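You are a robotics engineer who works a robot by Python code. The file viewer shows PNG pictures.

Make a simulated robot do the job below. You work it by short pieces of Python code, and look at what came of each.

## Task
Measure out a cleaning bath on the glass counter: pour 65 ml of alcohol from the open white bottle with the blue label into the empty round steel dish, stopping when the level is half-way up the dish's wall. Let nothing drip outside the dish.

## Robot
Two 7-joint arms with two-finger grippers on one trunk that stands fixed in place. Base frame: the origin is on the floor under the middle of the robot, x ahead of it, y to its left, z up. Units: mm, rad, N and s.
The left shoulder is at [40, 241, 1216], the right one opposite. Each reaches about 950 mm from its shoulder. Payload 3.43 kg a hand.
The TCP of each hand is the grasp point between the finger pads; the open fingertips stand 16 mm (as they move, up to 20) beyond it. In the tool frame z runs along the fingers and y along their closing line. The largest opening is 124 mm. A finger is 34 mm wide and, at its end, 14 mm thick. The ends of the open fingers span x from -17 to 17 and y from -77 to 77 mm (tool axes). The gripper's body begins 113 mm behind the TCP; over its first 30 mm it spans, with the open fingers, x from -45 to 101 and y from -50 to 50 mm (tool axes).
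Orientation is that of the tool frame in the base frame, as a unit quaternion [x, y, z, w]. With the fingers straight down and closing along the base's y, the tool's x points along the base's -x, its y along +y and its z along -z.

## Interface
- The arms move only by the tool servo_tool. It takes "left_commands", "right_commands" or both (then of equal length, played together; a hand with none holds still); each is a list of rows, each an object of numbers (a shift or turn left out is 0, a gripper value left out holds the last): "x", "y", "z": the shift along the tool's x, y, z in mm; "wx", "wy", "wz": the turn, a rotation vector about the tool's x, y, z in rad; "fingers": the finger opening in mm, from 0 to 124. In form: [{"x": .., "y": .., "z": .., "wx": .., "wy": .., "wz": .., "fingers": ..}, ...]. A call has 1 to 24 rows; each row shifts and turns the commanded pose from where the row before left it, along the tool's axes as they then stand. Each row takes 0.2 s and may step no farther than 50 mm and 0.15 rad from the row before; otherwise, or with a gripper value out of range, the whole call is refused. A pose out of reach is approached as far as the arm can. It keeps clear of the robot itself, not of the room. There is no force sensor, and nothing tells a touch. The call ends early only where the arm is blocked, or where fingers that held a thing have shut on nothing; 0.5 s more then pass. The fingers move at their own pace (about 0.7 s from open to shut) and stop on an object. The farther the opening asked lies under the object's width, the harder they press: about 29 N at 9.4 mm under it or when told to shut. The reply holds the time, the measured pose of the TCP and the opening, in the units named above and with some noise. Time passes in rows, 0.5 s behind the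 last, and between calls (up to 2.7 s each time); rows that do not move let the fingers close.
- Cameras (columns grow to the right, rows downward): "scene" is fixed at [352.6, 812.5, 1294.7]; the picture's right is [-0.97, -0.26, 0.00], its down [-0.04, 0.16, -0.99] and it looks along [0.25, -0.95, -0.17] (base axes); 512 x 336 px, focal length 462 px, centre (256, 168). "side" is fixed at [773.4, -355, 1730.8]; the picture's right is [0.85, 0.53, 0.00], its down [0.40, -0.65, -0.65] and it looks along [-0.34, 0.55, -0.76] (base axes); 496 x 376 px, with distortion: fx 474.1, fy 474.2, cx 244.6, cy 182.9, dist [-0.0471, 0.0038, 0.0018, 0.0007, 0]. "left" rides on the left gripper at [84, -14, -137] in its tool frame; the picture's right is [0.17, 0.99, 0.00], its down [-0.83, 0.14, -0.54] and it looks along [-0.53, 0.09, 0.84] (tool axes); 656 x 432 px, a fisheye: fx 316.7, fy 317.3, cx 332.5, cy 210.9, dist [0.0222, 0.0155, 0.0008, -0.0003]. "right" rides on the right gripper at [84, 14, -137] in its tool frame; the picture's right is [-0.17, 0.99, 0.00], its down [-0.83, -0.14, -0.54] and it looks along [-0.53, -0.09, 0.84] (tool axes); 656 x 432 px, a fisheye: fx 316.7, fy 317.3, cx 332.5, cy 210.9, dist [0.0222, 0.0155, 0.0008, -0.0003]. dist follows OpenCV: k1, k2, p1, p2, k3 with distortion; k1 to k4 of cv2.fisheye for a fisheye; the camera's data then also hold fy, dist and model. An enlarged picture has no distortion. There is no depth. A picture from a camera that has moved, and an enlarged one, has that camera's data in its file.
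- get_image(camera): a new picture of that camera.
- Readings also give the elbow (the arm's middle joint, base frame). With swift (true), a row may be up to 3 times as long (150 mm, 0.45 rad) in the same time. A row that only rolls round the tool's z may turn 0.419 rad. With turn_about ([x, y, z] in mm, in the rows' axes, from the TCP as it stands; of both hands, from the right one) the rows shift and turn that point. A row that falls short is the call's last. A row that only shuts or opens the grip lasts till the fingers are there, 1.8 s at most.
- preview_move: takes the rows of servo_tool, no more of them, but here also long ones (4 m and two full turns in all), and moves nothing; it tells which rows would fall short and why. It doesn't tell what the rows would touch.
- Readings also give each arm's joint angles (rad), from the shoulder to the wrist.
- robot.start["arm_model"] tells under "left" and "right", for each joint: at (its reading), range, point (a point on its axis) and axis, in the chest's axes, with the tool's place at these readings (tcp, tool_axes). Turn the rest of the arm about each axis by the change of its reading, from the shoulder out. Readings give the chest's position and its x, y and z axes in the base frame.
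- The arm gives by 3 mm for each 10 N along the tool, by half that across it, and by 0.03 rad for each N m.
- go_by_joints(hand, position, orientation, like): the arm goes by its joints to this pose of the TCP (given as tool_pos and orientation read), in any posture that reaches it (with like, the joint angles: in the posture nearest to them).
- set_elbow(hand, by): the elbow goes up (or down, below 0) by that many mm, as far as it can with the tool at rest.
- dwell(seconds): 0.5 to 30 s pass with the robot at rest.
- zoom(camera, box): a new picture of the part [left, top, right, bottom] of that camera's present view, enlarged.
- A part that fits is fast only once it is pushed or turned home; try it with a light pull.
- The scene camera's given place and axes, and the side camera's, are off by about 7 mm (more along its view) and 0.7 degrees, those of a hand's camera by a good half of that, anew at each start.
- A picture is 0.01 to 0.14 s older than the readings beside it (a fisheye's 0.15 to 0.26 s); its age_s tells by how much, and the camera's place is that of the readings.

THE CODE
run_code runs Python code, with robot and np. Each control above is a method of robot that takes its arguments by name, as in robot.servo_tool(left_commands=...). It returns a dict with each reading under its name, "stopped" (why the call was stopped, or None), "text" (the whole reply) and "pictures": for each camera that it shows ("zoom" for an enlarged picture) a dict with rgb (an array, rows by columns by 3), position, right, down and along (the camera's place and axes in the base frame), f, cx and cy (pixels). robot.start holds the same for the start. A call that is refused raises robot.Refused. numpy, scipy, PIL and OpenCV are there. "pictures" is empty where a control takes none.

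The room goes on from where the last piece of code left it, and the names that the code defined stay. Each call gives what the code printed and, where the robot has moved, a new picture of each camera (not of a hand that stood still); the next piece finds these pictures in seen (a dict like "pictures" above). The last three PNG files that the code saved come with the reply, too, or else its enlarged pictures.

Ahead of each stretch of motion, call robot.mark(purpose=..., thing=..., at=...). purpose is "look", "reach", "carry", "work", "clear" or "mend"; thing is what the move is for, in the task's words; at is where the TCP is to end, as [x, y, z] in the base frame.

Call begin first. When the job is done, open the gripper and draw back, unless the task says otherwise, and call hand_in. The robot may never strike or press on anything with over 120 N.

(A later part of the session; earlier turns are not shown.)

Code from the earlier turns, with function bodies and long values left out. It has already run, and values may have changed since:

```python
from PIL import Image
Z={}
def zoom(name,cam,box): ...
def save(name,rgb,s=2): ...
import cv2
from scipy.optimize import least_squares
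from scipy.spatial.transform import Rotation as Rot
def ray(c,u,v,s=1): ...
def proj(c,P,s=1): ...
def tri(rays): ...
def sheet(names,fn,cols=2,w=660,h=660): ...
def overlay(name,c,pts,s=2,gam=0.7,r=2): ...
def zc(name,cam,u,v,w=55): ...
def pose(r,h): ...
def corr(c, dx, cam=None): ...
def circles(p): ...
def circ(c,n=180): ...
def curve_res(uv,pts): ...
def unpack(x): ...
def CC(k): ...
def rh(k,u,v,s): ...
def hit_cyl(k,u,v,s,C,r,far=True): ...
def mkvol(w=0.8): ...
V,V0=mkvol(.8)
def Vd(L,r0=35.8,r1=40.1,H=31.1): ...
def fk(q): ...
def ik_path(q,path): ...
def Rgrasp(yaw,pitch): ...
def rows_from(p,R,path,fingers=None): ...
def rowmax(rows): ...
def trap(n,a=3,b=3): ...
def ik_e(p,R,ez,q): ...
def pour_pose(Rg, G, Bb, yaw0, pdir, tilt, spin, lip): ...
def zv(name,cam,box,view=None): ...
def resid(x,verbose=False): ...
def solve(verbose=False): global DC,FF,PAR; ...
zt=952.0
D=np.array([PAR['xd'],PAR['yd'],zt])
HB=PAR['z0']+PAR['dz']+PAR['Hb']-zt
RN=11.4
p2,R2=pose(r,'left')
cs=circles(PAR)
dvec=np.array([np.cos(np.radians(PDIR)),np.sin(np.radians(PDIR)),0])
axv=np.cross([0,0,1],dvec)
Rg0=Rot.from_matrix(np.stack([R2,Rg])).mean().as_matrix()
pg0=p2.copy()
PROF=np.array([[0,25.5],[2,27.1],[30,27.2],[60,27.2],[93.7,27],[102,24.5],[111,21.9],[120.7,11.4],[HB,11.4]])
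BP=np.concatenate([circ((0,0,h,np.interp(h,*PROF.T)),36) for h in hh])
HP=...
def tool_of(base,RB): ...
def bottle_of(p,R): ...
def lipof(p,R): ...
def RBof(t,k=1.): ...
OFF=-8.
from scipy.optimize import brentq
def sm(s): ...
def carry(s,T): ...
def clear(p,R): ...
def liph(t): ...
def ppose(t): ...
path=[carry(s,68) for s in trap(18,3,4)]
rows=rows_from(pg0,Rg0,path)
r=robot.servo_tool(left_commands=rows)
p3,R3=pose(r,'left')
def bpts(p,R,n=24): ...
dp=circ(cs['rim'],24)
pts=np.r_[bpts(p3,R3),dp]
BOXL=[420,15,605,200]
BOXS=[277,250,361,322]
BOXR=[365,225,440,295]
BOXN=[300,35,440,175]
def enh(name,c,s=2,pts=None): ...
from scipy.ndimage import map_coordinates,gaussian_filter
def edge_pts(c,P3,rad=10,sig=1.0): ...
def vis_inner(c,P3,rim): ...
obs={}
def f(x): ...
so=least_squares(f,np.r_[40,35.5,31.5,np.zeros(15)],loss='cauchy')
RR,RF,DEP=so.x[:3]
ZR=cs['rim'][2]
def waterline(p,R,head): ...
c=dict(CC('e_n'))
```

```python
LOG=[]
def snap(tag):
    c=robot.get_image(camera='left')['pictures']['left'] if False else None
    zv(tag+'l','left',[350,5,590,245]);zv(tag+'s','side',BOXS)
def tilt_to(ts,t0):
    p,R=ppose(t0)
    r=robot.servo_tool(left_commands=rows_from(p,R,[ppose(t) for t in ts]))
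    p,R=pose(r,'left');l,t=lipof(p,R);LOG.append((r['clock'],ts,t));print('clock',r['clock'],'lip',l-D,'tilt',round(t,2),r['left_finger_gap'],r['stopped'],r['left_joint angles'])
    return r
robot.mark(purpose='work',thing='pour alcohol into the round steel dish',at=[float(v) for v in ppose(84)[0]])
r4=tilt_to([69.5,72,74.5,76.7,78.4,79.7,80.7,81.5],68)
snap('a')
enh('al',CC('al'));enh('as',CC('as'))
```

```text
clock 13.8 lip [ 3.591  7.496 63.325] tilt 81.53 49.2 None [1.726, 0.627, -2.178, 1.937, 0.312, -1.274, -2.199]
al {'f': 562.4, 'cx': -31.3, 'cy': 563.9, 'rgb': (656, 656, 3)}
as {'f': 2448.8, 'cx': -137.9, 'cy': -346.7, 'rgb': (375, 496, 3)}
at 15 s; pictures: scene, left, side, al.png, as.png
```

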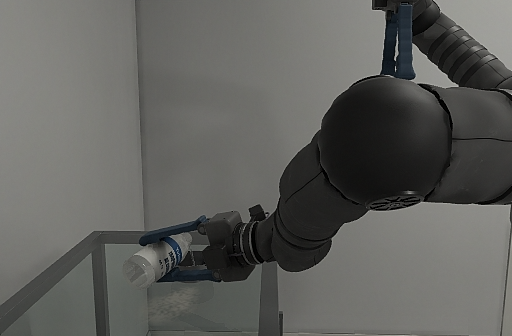

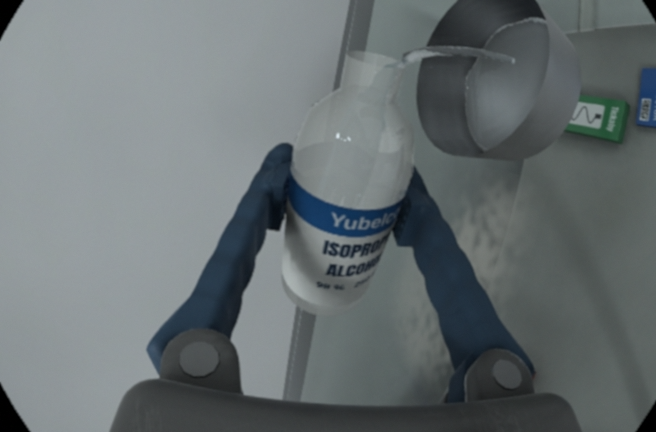

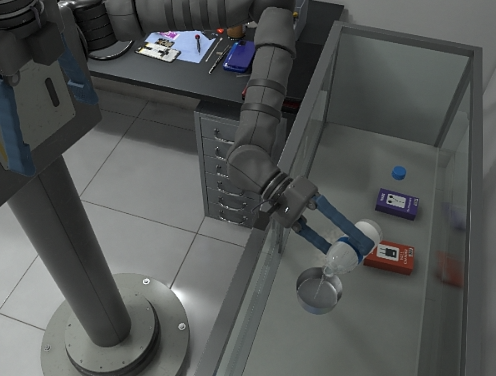

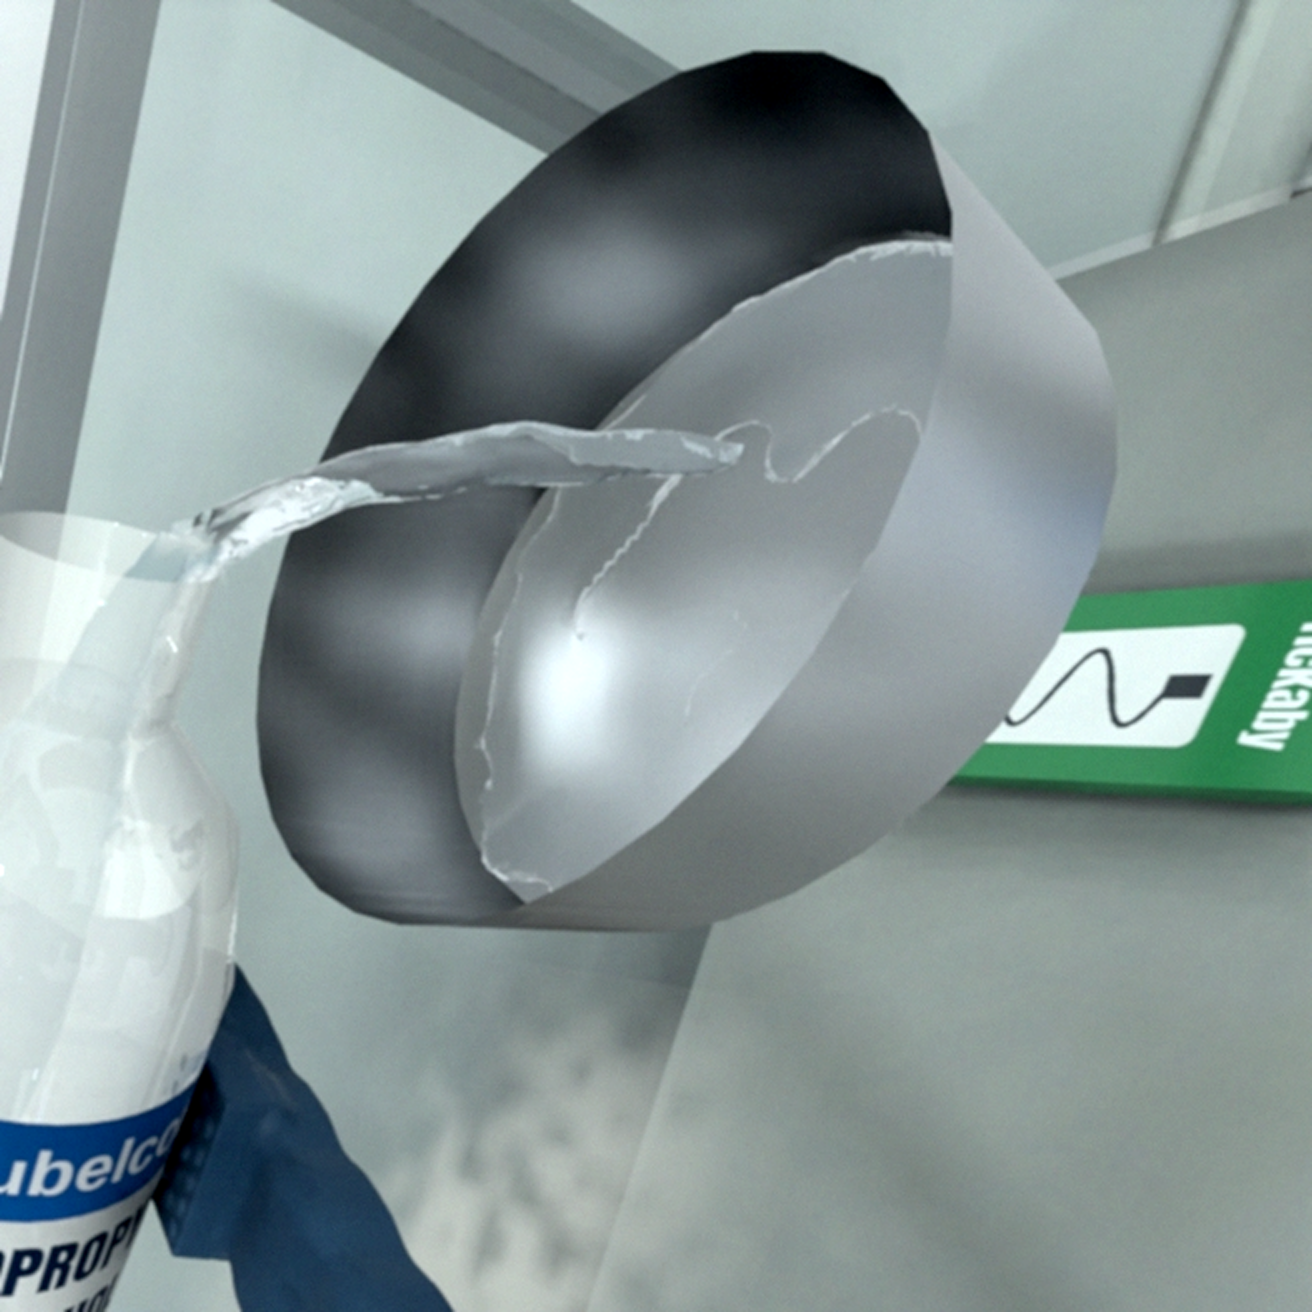

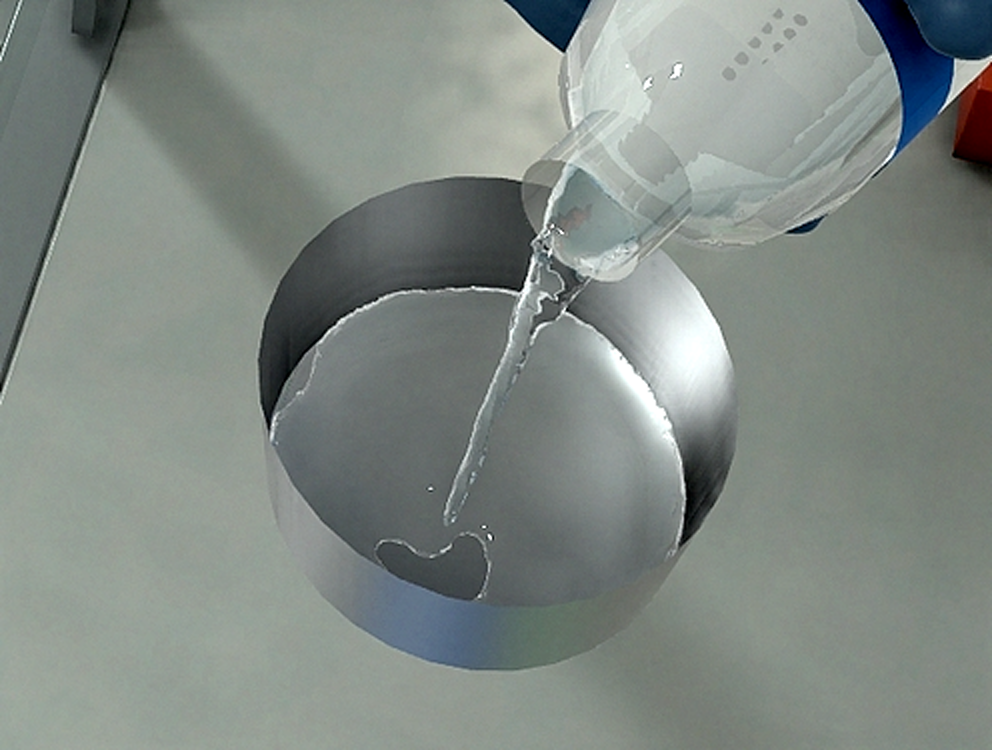

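```python
r5=tilt_to([82.0,82.5,82.9,83.2],81.5)
snap('b')
def fitcam(k,rad=12):
    c=dict(CC(k))
    for rd in(rad,4):
        a,sa=edge_pts(c,circ((D[0],D[1],ZR,RR),120),rd);H_,W_=c['rgb'].shape[:2]
        a=a[(sa>2.5)&(a[:,0]>3)&(a[:,1]>3)&(a[:,0]<W_-3)&(a[:,1]<H_-3)]
        def f(d): return np.r_[curve_res(proj(dict(c,position=c['position']+d),circ((D[0],D[1],ZR,RR),360)),a),d/2]
        c['position']=c['position']+least_squares(f,np.zeros(3),loss='cauchy').x
    return c
def lev_circ(L,n=48): return circ((D[0],D[1],ZR-DEP+L,RF+(RR-RF)*L/DEP),n)
def unwrap(k,span=75,c=None):
    c=fitcam(k) if c is None else c
    v=D-c['position'];a0=np.arctan2(v[1],v[0]);A=a0+np.radians(np.linspace(span,-span,1000));L=np.arange(34,-2,-.1)
    AA,LL=np.meshgrid(A,L);r_=RF+(RR-RF)*LL/DEP
    X=np.stack([D[0]+r_*np.cos(AA),D[1]+r_*np.sin(AA),ZR-DEP+LL],-1)
    uv=(proj(c,X.reshape(-1,3))-.5).reshape(len(L),len(A),2).astype(np.float32)
    im=cv2.remap(np.asarray(c['rgb']).astype(np.uint8),uv[...,0],uv[...,1],cv2.INTER_CUBIC).astype(float)
    lo_,hi_=np.percentile(im,[0.5,99.7]);im=np.ascontiguousarray((np.clip((im-lo_)/(hi_-lo_),0,1)**.7*255).astype(np.uint8))
    for l in range(0,34,2):
        y=int(round((34-l)*10))
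        for x in(30,260,500,740,985): cv2.line(im,(x,y),(x+(14 if l%8==0 else 6),y),(255,0,0),1)
        cv2.putText(im,str(l),(2,y+4),cv2.FONT_HERSHEY_SIMPLEX,.45,(255,255,0),1)
    return im
def show_unwrap(name,ks): Image.fromarray(np.concatenate([unwrap(k) for k in ks],0)).save(name+'.png')
enh('bl',CC('bl'));enh('bs',CC('bs'));show_unwrap('bu',['bl','bs'])
```

```text
clock 19.0 lip [ 3.535  7.533 61.255] tilt 83.26 49.2 None [1.731, 0.618, -2.185, 1.939, 0.323, -1.292, -2.218]
bl {'f': 562.4, 'cx': -31.3, 'cy': 563.9, 'rgb': (656, 656, 3)}
bs {'f': 2448.8, 'cx': -137.9, 'cy': -346.7, 'rgb': (375, 496, 3)}
at 20 s; pictures: scene, side, bl.png, bs.png, bu.png
```

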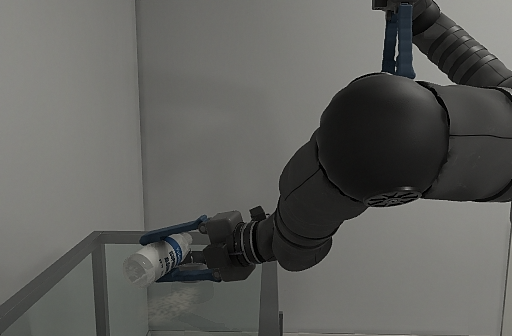

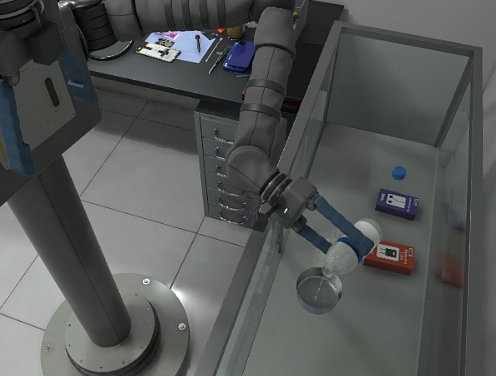

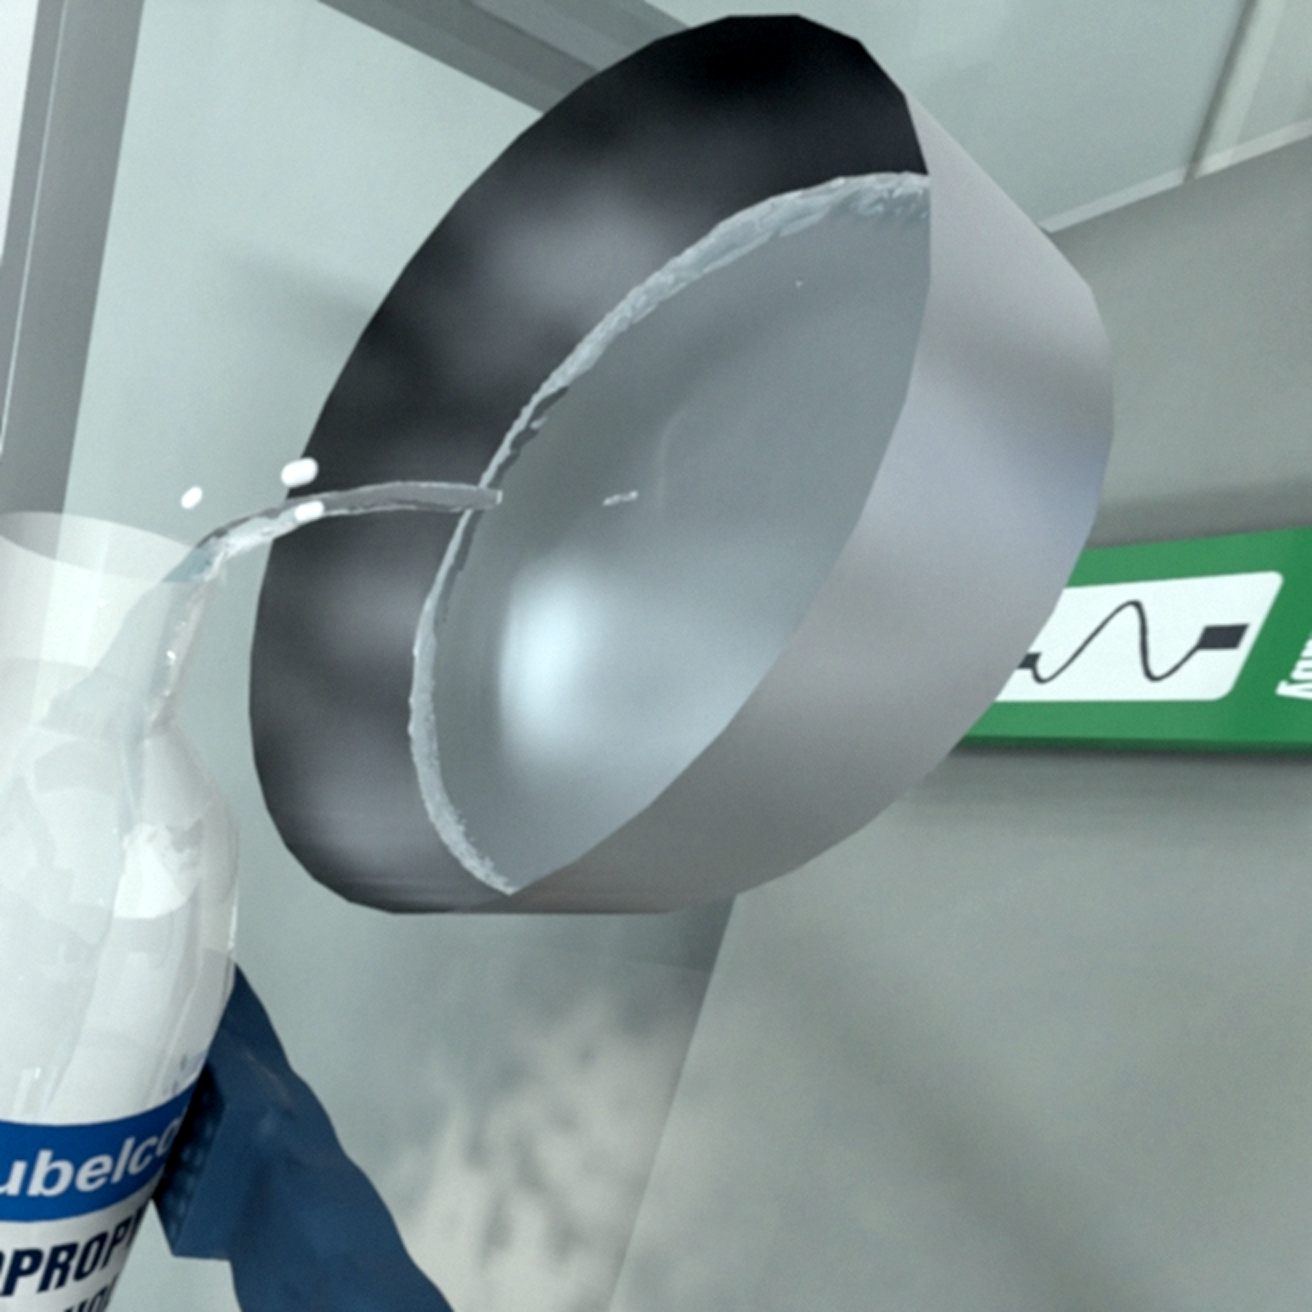

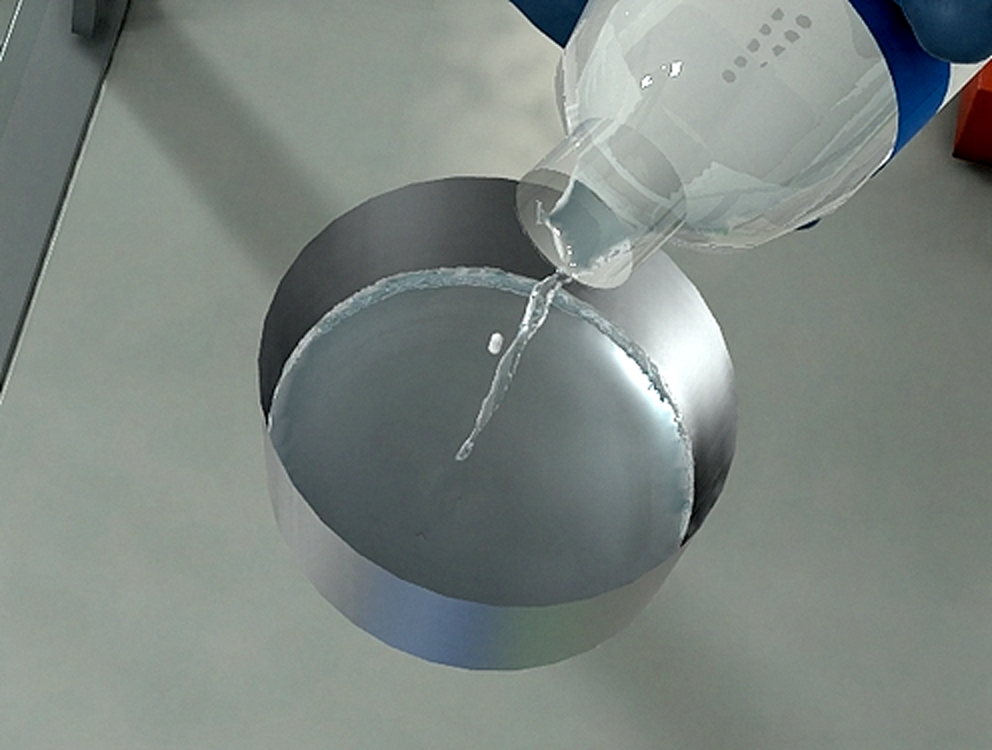

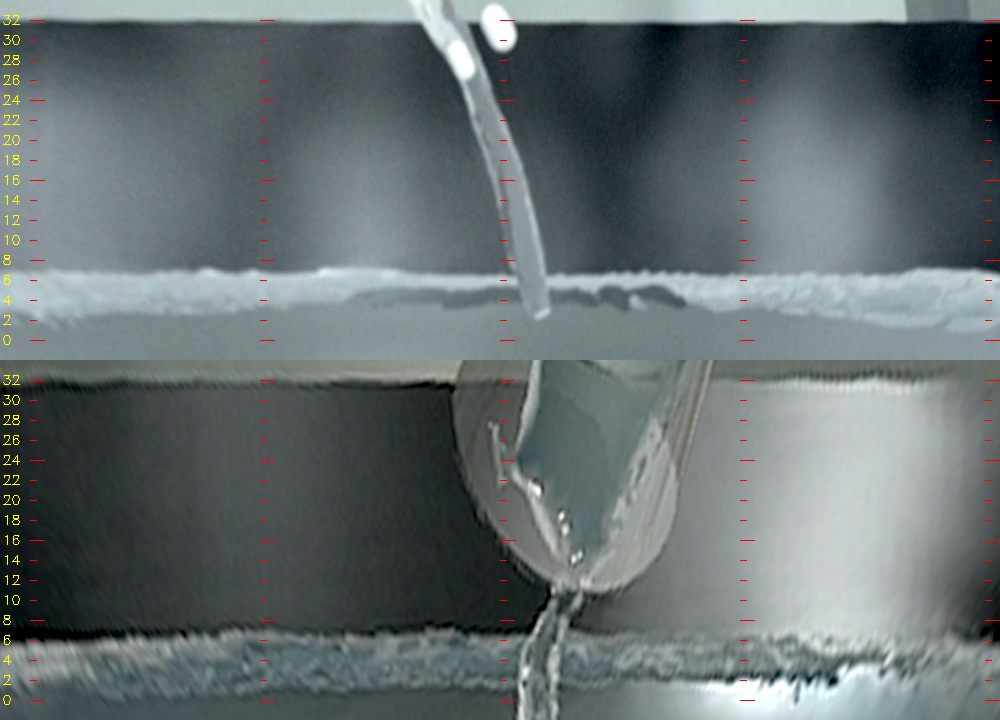

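```python
zv('c0','left',[350,0,590,240])
r6=tilt_to([83.8,84.5,85.1,85.5],83.2)
zv('cl','left',[350,0,590,240]);zv('cs','side',BOXS);zv('c2','left',[350,0,590,240])
enh('cl',CC('c2'));enh('cs',CC('cs'));show_unwrap('cu',['c0','cl','cs','c2'])
```

```text
c0 {'f': 556.8, 'cx': -31.0, 'cy': 576.4, 'rgb': (656, 656, 3)}
clock 24.5 lip [ 4.418  7.315 60.049] tilt 85.42 49.2 None [1.735, 0.609, -2.194, 1.939, 0.328, -1.312, -2.238]
cl {'f': 556.8, 'cx': -31.0, 'cy': 576.4, 'rgb': (656, 656, 3)}
cs {'f': 2448.8, 'cx': -137.9, 'cy': -346.7, 'rgb': (375, 496, 3)}
c2 {'f': 556.8, 'cx': -31.0, 'cy': 576.4, 'rgb': (656, 656, 3)}
at 26 s; pictures: scene, side, cl.png, cs.png, cu.png
```

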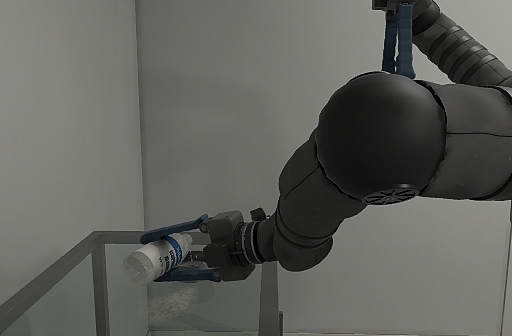

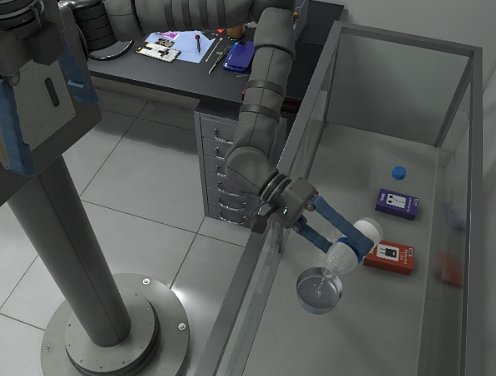

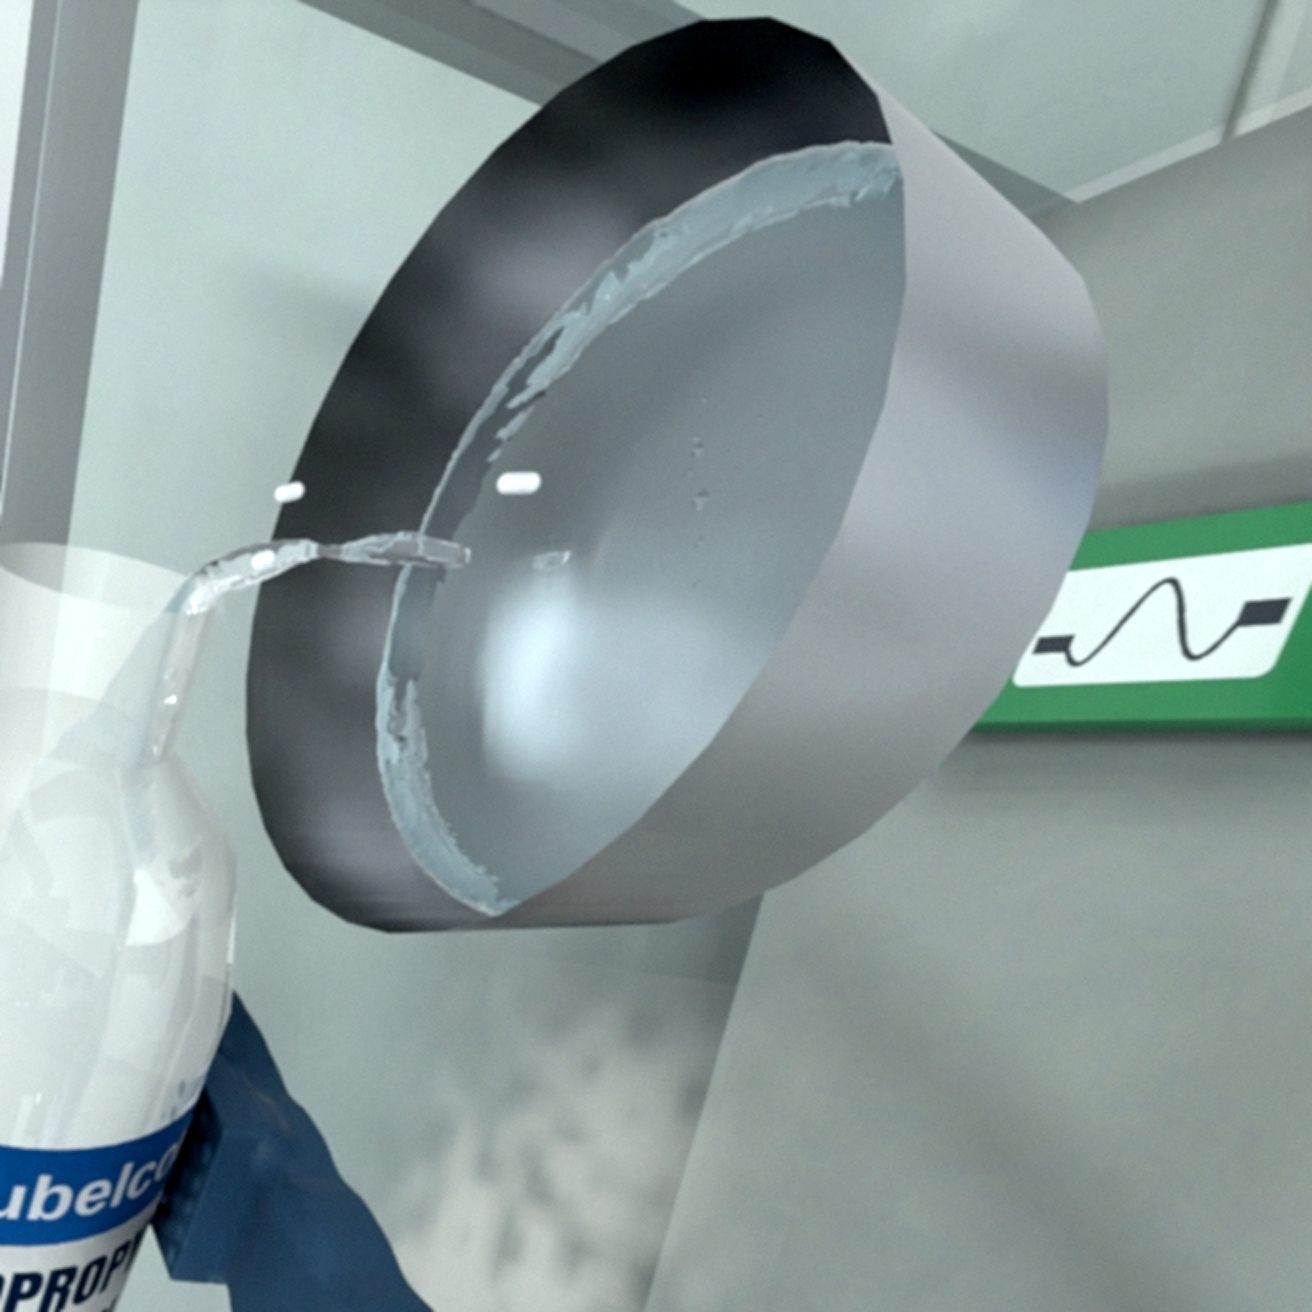

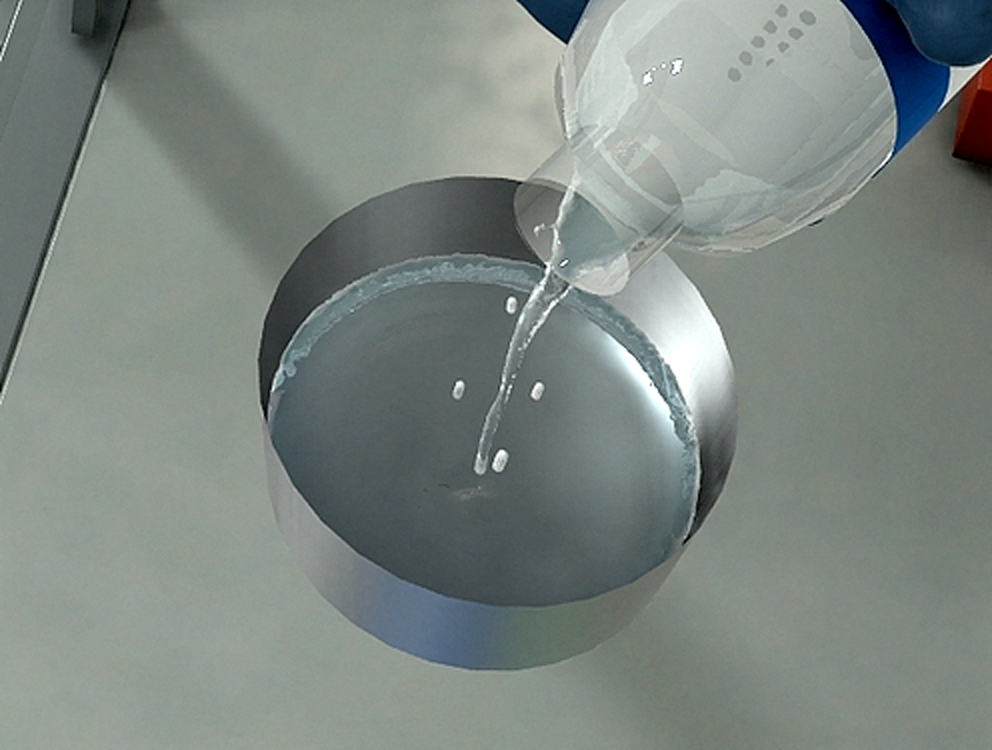

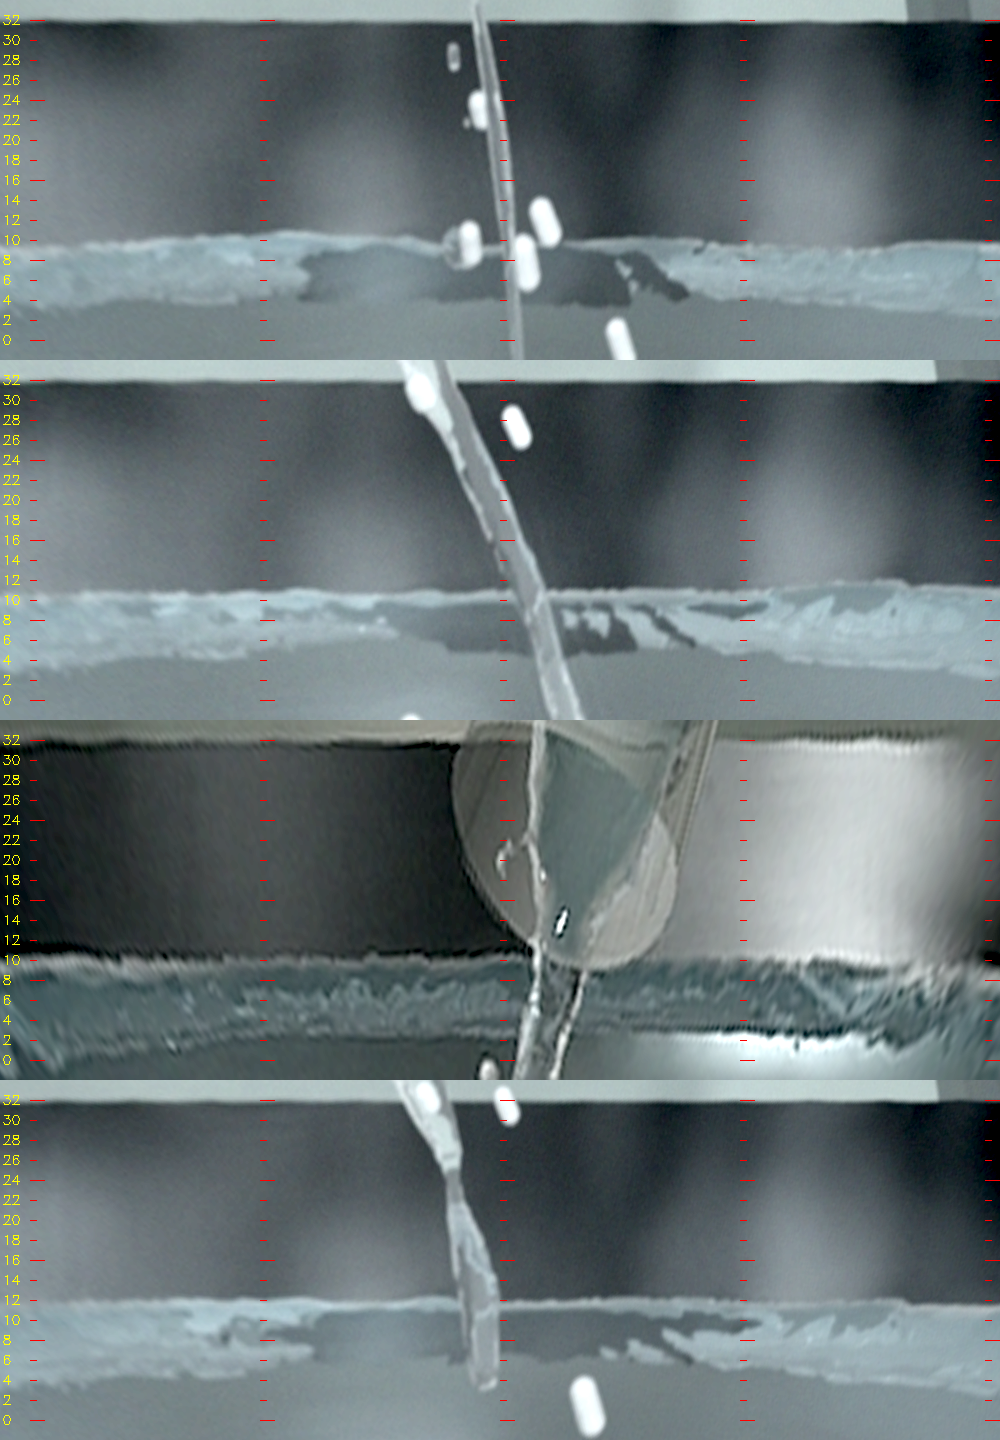

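```python
def mkmap(c):
    v=D-c['position'];a0=np.arctan2(v[1],v[0]);A=a0+np.radians(np.linspace(75,-75,150));L=np.arange(22,7,-.1)
    AA,LL=np.meshgrid(A,L);r_=RF+(RR-RF)*LL/DEP
    X=np.stack([D[0]+r_*np.cos(AA),D[1]+r_*np.sin(AA),ZR-DEP+LL],-1)
    return (proj(c,X.reshape(-1,3))-.5).reshape(len(L),len(A),2).astype(np.float32),L
def level(rgb,m):
    uv,L=m
    g=cv2.remap(np.asarray(rgb).astype(np.float32)[...,1:].mean(2),uv[...,0],uv[...,1],cv2.INTER_CUBIC)
    d=gaussian_filter(g,(2,1),order=(1,0));l=L[np.argmax(d,0)];md=np.median(l)
    return float(l[abs(l-md)<1.2].mean())
M=mkmap(fitcam('c2'))
test=[level(Z[k]['rgb'],M) for k in('cl','c2')];print('test',test)
ok=abs(test[0]-11.1)<.5 and abs(test[1]-12)<.5
T=85.5;hist=[];since=0
try:
    for i in range(30):
        z=robot.zoom(camera='left',box=[350,0,590,240])['pictures']['zoom'];z['cam']='left';Z['w%d'%i]=z
        if M is None: M=mkmap(fitcam('w%d'%i))
        L=level(z['rgb'],M);hist.append((T,round(L,2)));since+=1
        if not ok or L>=15.4: break
        add=min(1.4,(14.9-L)*.55) if (i==0 and L<14.3) else (max(.4,min(1.,(15.6-L)*.55)) if since>=8 else 0)
        if add and T+add<88:
            tilt_to([T+add/2,T+add],T);T+=add;M=None;since=0
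finally:
    r7=tilt_to([T-2.5,79,75,71.5,69,68],T)
print(hist)
```

```text
test [11.372868217054114, 11.999199999999854]
clock 29.7 lip [ 4.532  7.244 59.743] tilt 85.82 48.8 None [1.737, 0.607, -2.196, 1.939, 0.333, -1.312, -2.243]
clock 34.6 lip [ 4.23   6.761 58.708] tilt 86.98 48.8 None [1.742, 0.602, -2.199, 1.939, 0.34, -1.321, -2.257]
clock 38.2 lip [ 4.913 12.424 83.4  ] tilt 68.27 48.8 None [1.696, 0.695, -2.114, 1.944, 0.26, -1.15, -2.086]
[(85.5, 13.65), (86.18916666666674, 14.3), (86.18916666666674, 13.91), (86.18916666666674, 13.98), (86.18916666666674, 13.96), (86.18916666666674, 13.97), (86.18916666666674, 13.99), (86.18916666666674, 14.01), (86.18916666666674, 14.02), (87.05583333333347, 15.35), (87.05583333333347, 15.6)]
at 38 s; pictures: scene, left, side, 092_zoom.png, 094_zoom.png, 095_zoom.png
```

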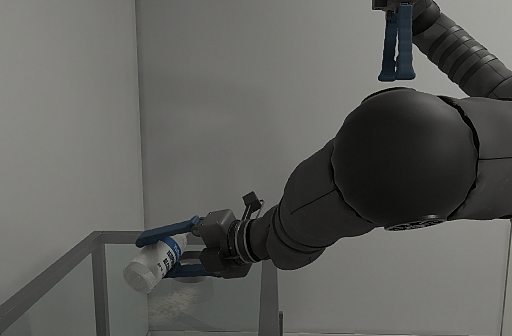

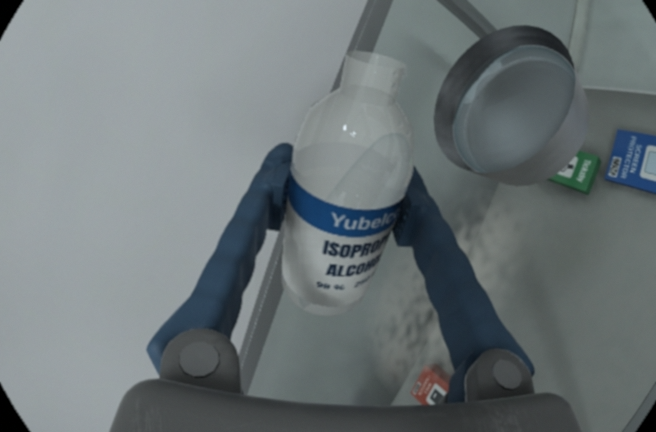

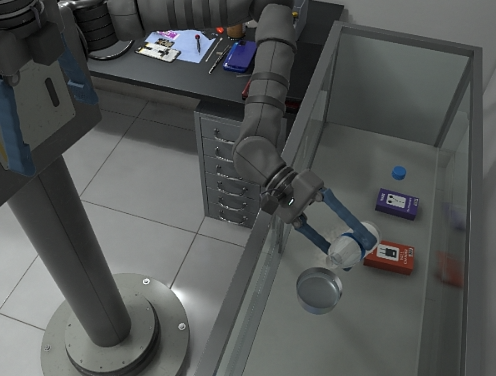

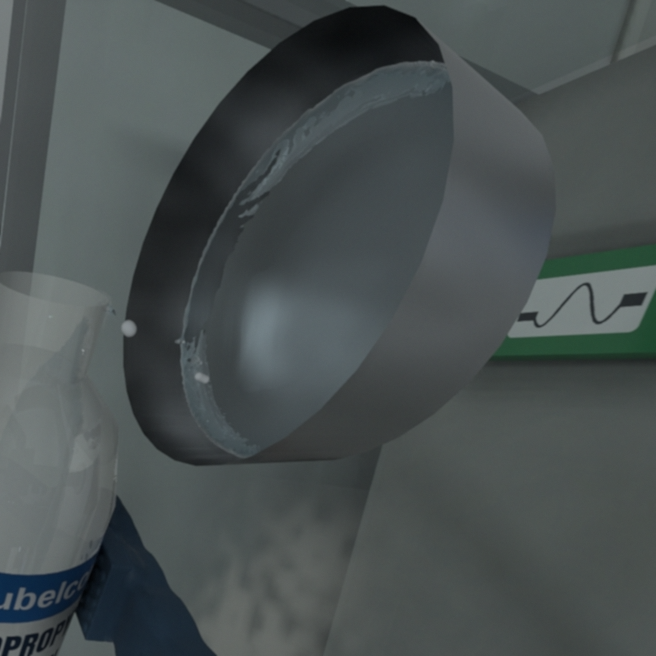

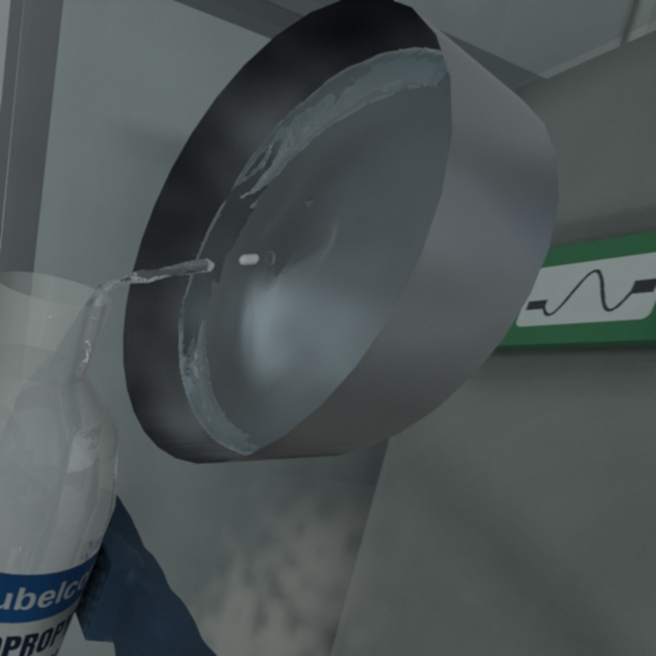

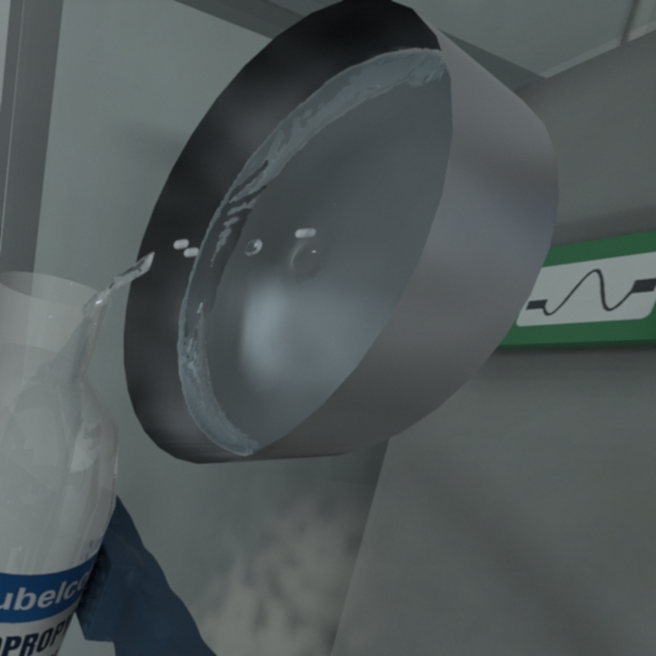

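```python
zv('f_l','left',BOXL);zv('f_s','side',BOXS);zv('f_r','right',BOXR);zv('f_n','left',BOXN);zv('f_b','left',[210,35,490,325])
for k in('f_l','f_s','f_r'):
    L=level(Z[k]['rgb'],mkmap(fitcam(k)));print(k,round(L,2),round(Vd(L,RF,RR,DEP),1))
show_unwrap('fu',['f_l','f_s','f_r']);enh('f_l',CC('f_l'))
p7,R7=pose(r7,'left')
h0=brentq(lambda h:V(68.2,h)-169,-60,40);h1=brentq(lambda h:V(68.2,h)-104,-60,40);print(h0,h1)
c=dict(CC('f_n'));c['position']=c['position']+R7@(R2.T@(Z['gb']['position']-p2)-R7.T@(Z['f_n']['position']-p7))
enh('f_n',c,pts=np.r_[waterline(p7,R7,h1),bpts(p7,R7)])
```

```text
f_l {'f': 634.5, 'cx': -179.9, 'cy': 638.8, 'rgb': (656, 656, 3)}
f_s {'f': 2448.8, 'cx': -137.9, 'cy': -346.7, 'rgb': (375, 496, 3)}
f_r {'f': 2447.2, 'cx': -239.1, 'cy': -71.2, 'rgb': (656, 656, 3)}
f_n {'f': 1251.7, 'cx': 154.5, 'cy': 798.5, 'rgb': (656, 656, 3)}
f_b {'f': 609.0, 'cx': 282.1, 'cy': 407.7, 'rgb': (656, 656, 3)}
f_l 14.81 62.9
f_s 16.94 72.5
f_r 15.52 66.1
-9.155552971506067 -22.057307095520144
at 38 s; pictures: fu.png, f_l.png, f_n.png
```

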